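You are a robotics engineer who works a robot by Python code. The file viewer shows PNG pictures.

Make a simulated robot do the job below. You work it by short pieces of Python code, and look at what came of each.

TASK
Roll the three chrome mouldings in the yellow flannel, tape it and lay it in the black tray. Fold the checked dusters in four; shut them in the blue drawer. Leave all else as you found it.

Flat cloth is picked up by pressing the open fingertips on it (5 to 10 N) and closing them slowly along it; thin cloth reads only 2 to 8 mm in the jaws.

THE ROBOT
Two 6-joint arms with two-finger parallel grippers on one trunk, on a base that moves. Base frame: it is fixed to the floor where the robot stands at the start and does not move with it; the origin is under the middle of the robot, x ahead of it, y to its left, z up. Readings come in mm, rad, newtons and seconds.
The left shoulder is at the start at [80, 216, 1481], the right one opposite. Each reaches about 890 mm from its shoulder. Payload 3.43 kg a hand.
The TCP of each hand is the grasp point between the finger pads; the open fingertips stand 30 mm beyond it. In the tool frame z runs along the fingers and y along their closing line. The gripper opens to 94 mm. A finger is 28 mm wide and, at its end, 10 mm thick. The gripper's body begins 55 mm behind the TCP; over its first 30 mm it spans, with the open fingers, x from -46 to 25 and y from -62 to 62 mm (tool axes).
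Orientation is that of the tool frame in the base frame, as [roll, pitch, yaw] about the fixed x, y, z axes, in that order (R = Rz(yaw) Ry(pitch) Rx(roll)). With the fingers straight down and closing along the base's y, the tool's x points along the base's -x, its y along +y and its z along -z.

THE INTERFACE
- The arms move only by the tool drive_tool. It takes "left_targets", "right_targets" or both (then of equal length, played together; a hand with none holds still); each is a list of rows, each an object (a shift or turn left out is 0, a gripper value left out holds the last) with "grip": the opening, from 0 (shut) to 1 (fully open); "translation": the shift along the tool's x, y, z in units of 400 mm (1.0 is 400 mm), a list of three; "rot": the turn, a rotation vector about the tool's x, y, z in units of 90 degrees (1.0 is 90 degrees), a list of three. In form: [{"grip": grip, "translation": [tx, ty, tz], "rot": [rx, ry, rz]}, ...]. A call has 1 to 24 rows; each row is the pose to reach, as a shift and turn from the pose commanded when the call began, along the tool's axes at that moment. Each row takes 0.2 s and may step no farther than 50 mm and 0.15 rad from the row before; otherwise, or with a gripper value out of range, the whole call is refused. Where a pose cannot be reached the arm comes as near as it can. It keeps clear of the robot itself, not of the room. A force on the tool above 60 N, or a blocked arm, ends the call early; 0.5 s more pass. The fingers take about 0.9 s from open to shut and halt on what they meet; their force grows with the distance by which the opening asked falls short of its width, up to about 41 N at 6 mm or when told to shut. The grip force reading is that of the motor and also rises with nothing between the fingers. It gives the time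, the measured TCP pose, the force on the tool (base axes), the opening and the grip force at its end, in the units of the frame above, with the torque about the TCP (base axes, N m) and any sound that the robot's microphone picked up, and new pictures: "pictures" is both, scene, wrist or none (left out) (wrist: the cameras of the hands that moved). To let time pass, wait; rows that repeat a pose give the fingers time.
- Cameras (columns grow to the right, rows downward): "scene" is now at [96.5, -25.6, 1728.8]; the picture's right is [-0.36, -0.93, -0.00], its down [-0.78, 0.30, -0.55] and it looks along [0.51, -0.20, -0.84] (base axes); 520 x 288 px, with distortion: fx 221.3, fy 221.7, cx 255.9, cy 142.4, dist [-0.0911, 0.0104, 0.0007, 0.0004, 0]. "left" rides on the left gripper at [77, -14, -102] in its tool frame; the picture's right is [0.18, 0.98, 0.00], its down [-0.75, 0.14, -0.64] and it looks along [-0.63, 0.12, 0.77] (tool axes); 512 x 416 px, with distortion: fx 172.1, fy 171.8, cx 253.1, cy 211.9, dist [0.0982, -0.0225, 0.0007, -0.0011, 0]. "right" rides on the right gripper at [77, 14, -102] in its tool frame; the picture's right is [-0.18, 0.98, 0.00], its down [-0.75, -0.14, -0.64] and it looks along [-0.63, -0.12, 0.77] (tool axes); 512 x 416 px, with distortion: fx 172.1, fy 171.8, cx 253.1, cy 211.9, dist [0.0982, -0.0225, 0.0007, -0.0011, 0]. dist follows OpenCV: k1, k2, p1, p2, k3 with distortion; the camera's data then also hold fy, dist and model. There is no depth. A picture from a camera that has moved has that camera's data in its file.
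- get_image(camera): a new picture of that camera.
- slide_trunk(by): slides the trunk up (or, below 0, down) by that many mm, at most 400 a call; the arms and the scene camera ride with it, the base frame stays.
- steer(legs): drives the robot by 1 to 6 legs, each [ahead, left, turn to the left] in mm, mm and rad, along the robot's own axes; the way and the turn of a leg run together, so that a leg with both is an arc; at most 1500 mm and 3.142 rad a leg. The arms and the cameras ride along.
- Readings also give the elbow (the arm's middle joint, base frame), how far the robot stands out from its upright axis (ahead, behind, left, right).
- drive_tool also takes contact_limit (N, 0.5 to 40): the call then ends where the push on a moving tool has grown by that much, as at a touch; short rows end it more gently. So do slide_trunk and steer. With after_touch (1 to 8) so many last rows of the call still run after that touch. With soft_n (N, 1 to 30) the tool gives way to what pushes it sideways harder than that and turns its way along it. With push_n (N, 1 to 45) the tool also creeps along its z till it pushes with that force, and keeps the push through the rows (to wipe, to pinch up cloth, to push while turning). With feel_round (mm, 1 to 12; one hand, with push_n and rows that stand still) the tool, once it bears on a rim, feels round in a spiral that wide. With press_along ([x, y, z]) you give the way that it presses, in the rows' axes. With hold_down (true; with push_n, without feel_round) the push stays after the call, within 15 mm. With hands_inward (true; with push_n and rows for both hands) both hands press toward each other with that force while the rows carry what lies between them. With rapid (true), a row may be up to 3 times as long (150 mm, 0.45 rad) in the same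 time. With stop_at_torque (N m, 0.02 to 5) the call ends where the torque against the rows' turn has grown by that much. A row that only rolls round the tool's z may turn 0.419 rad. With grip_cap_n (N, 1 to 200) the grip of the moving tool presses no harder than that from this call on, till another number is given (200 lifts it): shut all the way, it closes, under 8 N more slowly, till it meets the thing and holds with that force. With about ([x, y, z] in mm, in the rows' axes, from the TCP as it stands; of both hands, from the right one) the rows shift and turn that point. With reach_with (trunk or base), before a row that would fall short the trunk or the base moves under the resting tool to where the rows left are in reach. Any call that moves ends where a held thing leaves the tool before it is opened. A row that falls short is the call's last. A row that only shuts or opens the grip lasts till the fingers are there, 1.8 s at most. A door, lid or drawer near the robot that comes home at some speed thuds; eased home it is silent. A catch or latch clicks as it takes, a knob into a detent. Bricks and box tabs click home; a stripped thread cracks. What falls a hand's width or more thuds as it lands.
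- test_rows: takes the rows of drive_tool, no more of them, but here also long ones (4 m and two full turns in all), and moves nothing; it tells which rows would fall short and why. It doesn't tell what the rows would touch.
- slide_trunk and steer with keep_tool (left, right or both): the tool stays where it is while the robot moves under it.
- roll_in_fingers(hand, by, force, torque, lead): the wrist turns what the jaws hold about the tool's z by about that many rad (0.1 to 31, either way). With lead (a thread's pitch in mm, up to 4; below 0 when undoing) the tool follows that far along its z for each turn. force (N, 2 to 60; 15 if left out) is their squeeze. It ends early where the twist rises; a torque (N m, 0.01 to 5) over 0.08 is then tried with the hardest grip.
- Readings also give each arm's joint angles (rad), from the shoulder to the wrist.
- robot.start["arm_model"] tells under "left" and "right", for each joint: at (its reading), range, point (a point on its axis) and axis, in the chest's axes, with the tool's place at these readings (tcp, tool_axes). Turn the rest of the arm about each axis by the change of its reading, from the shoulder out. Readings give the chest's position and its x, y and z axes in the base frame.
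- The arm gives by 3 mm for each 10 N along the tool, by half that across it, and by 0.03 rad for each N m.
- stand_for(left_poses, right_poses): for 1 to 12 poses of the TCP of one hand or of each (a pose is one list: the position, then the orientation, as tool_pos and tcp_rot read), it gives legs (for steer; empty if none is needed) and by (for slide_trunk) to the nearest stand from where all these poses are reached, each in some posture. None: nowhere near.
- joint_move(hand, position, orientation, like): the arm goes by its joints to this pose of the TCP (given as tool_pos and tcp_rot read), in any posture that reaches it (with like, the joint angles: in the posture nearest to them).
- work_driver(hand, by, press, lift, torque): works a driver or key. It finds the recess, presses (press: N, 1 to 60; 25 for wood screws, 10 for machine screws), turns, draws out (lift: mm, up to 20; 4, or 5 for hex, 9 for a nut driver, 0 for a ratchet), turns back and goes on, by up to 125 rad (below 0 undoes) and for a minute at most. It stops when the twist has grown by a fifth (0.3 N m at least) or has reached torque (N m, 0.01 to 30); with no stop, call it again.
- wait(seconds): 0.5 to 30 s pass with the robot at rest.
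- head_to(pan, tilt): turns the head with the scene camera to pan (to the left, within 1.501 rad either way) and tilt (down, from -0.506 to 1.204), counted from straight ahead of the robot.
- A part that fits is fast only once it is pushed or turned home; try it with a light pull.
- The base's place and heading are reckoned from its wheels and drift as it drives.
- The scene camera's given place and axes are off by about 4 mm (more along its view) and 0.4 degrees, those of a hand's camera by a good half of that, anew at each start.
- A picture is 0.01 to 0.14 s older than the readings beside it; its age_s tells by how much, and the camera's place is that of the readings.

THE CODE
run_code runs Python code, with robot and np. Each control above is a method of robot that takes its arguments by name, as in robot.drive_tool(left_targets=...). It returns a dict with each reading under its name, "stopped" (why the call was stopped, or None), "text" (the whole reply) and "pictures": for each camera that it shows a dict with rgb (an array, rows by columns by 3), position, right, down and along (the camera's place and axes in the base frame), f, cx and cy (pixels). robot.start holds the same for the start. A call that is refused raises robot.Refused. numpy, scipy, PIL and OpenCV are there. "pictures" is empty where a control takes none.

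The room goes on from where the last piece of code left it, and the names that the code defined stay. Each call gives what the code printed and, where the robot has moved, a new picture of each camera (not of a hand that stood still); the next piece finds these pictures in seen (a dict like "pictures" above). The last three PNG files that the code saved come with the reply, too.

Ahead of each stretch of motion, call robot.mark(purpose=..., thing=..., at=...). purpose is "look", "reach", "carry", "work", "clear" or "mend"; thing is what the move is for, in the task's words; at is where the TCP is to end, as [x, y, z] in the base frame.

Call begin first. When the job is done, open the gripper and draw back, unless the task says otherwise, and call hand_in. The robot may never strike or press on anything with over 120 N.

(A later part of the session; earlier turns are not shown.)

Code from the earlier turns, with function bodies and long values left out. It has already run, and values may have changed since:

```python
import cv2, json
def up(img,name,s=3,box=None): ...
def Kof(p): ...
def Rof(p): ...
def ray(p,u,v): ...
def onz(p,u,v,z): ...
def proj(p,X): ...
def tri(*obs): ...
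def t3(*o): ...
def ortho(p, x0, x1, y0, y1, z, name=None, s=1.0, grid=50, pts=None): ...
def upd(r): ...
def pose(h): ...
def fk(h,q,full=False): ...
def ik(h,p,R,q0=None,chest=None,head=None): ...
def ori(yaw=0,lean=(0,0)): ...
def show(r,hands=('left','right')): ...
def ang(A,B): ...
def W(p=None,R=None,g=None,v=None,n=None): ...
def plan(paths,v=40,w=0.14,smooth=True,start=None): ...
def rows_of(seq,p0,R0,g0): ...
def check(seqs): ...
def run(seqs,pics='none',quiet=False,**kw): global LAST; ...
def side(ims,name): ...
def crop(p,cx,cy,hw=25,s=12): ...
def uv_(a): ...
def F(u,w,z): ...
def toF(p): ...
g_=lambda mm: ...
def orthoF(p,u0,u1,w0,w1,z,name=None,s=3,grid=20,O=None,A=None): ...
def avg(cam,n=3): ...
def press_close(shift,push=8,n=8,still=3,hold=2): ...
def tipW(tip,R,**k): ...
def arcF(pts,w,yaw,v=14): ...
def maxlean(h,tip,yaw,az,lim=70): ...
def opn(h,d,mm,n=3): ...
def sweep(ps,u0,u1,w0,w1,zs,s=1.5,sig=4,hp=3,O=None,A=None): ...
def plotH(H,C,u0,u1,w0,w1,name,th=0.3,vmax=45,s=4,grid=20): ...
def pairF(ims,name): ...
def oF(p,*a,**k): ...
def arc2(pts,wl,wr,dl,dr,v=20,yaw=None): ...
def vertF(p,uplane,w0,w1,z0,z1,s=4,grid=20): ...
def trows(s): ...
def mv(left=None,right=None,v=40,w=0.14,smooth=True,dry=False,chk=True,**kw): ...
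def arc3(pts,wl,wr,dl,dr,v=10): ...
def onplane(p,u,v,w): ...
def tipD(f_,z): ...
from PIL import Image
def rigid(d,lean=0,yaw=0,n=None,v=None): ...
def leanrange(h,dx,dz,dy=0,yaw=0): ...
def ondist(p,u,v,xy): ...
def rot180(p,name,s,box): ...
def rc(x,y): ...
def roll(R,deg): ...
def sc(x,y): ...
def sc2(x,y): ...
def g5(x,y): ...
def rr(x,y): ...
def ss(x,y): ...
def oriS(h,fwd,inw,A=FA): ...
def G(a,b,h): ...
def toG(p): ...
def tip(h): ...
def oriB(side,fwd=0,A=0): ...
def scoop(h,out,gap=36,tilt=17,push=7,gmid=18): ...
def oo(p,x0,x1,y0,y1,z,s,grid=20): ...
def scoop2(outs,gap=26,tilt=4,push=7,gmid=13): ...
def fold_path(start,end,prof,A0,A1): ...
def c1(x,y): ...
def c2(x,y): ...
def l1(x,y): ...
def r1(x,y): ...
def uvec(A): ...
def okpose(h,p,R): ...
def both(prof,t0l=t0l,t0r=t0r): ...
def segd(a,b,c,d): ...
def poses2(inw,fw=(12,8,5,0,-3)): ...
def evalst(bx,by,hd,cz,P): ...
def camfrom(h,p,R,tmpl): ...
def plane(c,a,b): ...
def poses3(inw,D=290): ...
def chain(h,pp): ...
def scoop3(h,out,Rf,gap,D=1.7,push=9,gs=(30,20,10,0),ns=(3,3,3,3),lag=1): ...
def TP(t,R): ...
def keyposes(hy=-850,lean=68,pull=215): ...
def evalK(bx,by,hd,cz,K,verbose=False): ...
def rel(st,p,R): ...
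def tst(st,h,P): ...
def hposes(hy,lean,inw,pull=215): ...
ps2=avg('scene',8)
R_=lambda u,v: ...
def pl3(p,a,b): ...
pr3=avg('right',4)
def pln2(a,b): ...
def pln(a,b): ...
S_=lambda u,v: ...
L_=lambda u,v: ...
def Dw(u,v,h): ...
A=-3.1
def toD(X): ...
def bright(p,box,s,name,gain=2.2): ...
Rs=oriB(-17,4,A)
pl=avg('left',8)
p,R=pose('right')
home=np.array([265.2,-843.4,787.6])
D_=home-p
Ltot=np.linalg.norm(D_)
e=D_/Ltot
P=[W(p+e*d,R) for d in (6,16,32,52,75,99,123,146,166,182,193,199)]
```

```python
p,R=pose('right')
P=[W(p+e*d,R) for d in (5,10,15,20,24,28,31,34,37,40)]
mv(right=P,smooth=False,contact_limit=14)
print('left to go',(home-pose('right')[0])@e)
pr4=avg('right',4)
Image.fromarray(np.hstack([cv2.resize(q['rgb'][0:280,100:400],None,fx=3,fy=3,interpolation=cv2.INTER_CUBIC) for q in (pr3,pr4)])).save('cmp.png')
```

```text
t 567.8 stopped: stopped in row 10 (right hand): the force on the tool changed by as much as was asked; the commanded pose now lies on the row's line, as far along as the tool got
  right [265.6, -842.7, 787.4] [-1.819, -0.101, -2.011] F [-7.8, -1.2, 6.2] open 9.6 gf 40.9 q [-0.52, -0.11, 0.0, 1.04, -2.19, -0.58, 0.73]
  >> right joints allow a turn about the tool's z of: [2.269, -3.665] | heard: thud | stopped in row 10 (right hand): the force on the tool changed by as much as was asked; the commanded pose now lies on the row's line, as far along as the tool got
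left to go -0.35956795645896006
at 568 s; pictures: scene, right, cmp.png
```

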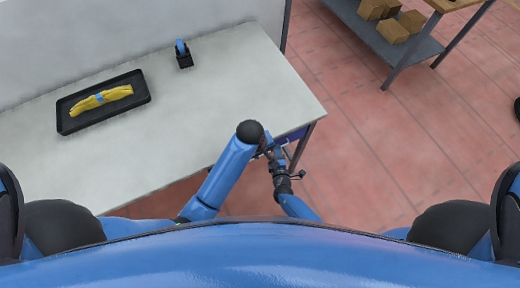

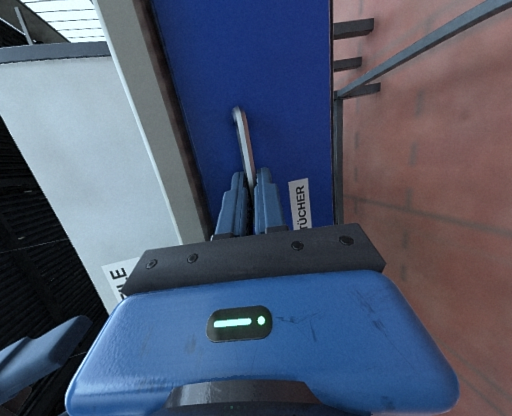

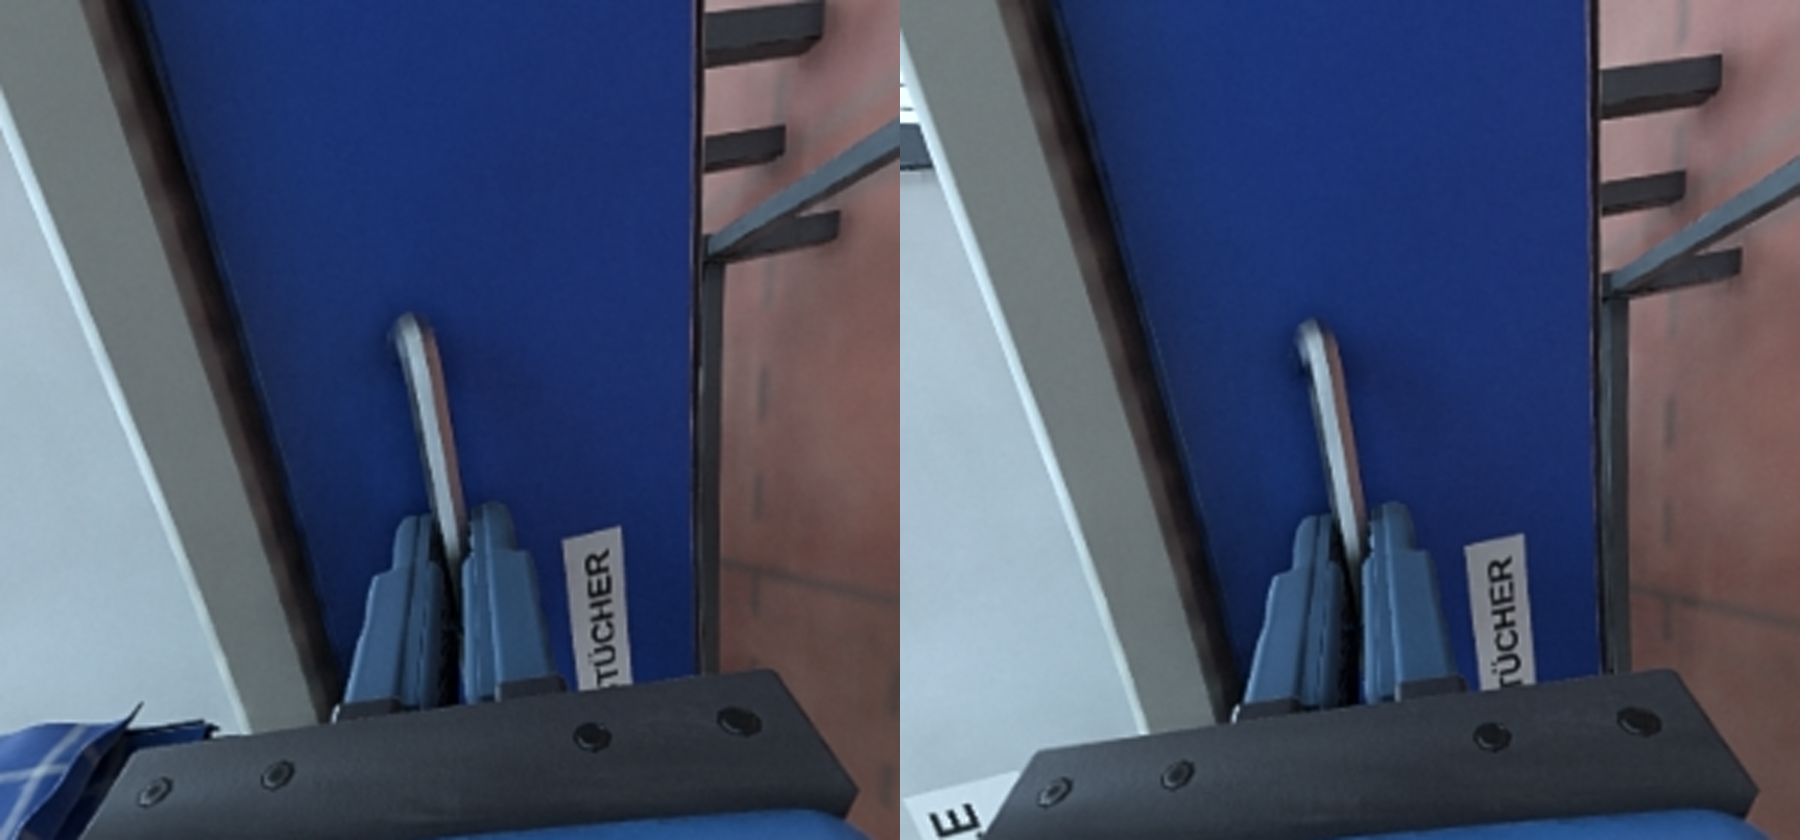

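```python
p,R=pose('right');pL,RL=pose('left')
Rr=[W(p-R[:,2]*2,R,g=g_(28),n=3),W(p-R[:,2]*40,R,n=2),W(p+[-105,-30,60],oriS('right',66,-22,-3),g=1.0,n=4)]
L=[W(pL+[-5,15,8],RL,n=3),W(pL+[-12,50,20],RL,n=2),W([225,-590,975],oriB(-22,14,A),g=1.0,n=4)]
print(mv(left=L,right=Rr,dry=True))
robot.mark(purpose='clear',thing='blue drawer',at=Rr[-1]['p'].tolist())
mv(left=L,right=Rr)
psf=avg('scene',8);Image.fromarray(psf['rgb']).resize((1560,864),Image.LANCZOS).save('s.png')
up(psf['rgb'],'z.png',10,(45,60,165,145))
for nm,(u,v) in dict(hl=(200+470/12-.46,105+718/12-.46),hr=(200+1066/12-.46,105+444/12-.46)).items(): print(nm,proj(psf,np.array([onz(ps2,u,v,783)]))[0],(u,v))
Image.fromarray(np.hstack([cv2.resize(q['rgb'][110:185,200:325],None,fx=7,fy=7,interpolation=cv2.INTER_CUBIC) for q in (ps2,psf)])).save('cmp.png')
```

```text
every row is in reach
check left 9 rows; bad [] max joint step 0.11 end q [-0.34, -0.49, 0.0, 2.41, 0.1, -1.49, 0.77]
check right 9 rows; bad [] max joint step 0.24 end q [-0.28, -0.5, 0.0, 1.66, -1.61, -0.22, -0.03]
True
t 571.5 stopped: None
  left [226.2, -590.4, 974.1] [-2.758, 0.241, 3.088] F [-0.6, -0.6, 0.2] open 93.8 gf 0.0 q [-0.34, -0.48, 0.0, 2.41, 0.1, -1.49, 0.76]
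  right [162.7, -872.5, 845.7] [-1.965, -0.152, -1.979] F [-1.0, 1.2, 4.6] open 94.1 gf 0.1 q [-0.29, -0.49, 0.0, 1.66, -1.59, -0.23, -0.04]
  >> left joints allow a turn about the tool's z of: [3.665, -2.094] | right joints allow a turn about the tool's z of: [3.142, -2.967]
hl [238.73780953 164.39165988] (238.70666666666665, 164.37333333333333)
hr [288.39707126 141.55455032] (288.37333333333333, 141.54)
at 572 s; pictures: scene, right, left, s.png, z.png, cmp.png
```

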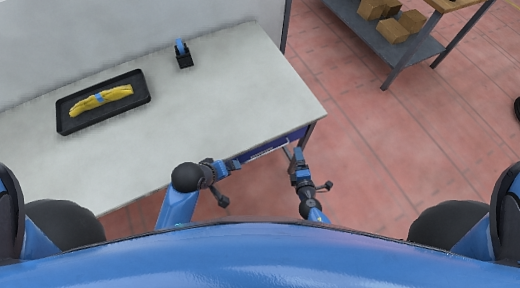

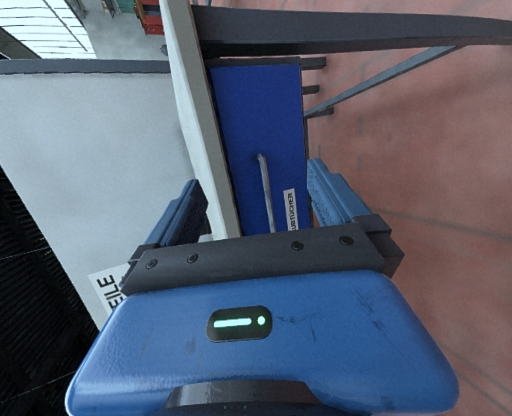

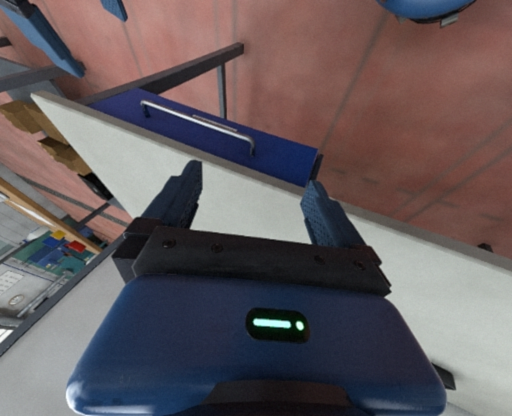

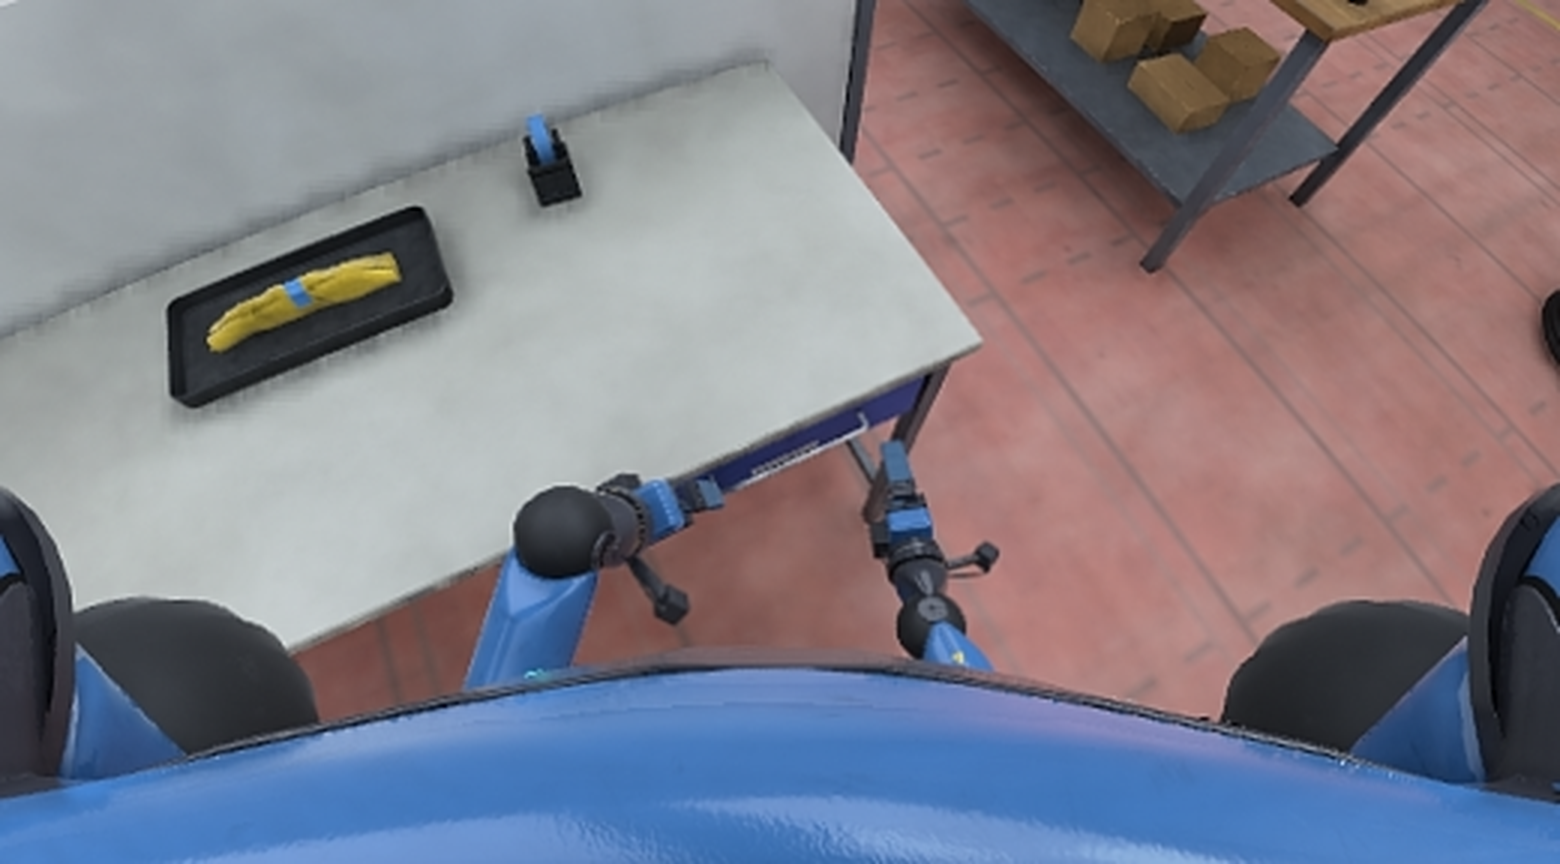

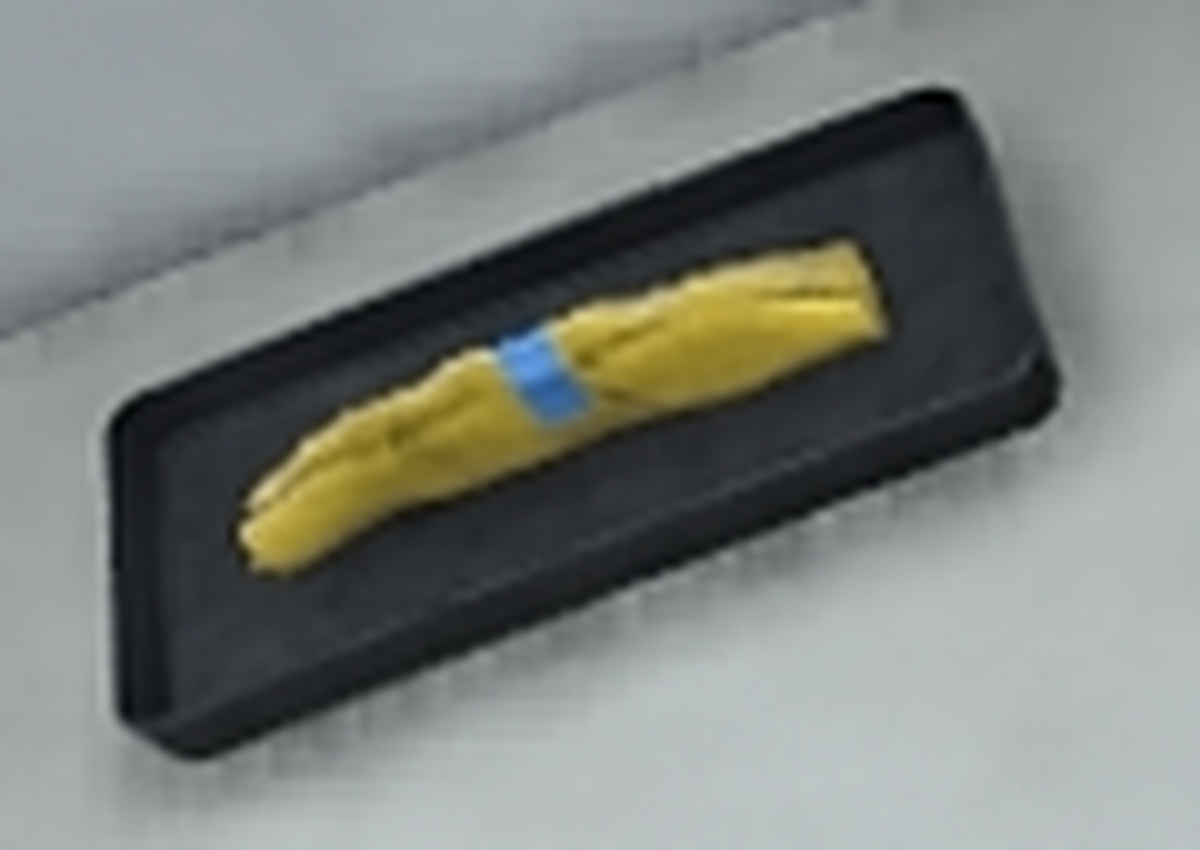

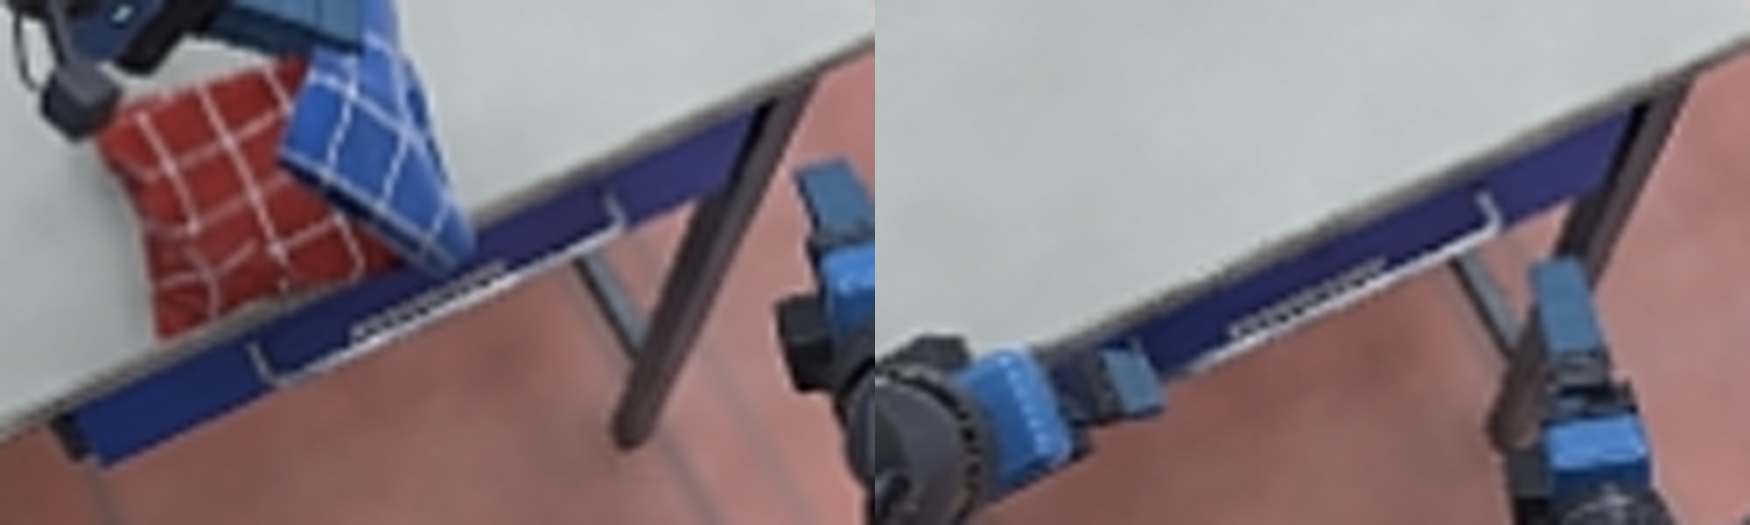

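Request:
hand_in()

```text
Handed in.
```

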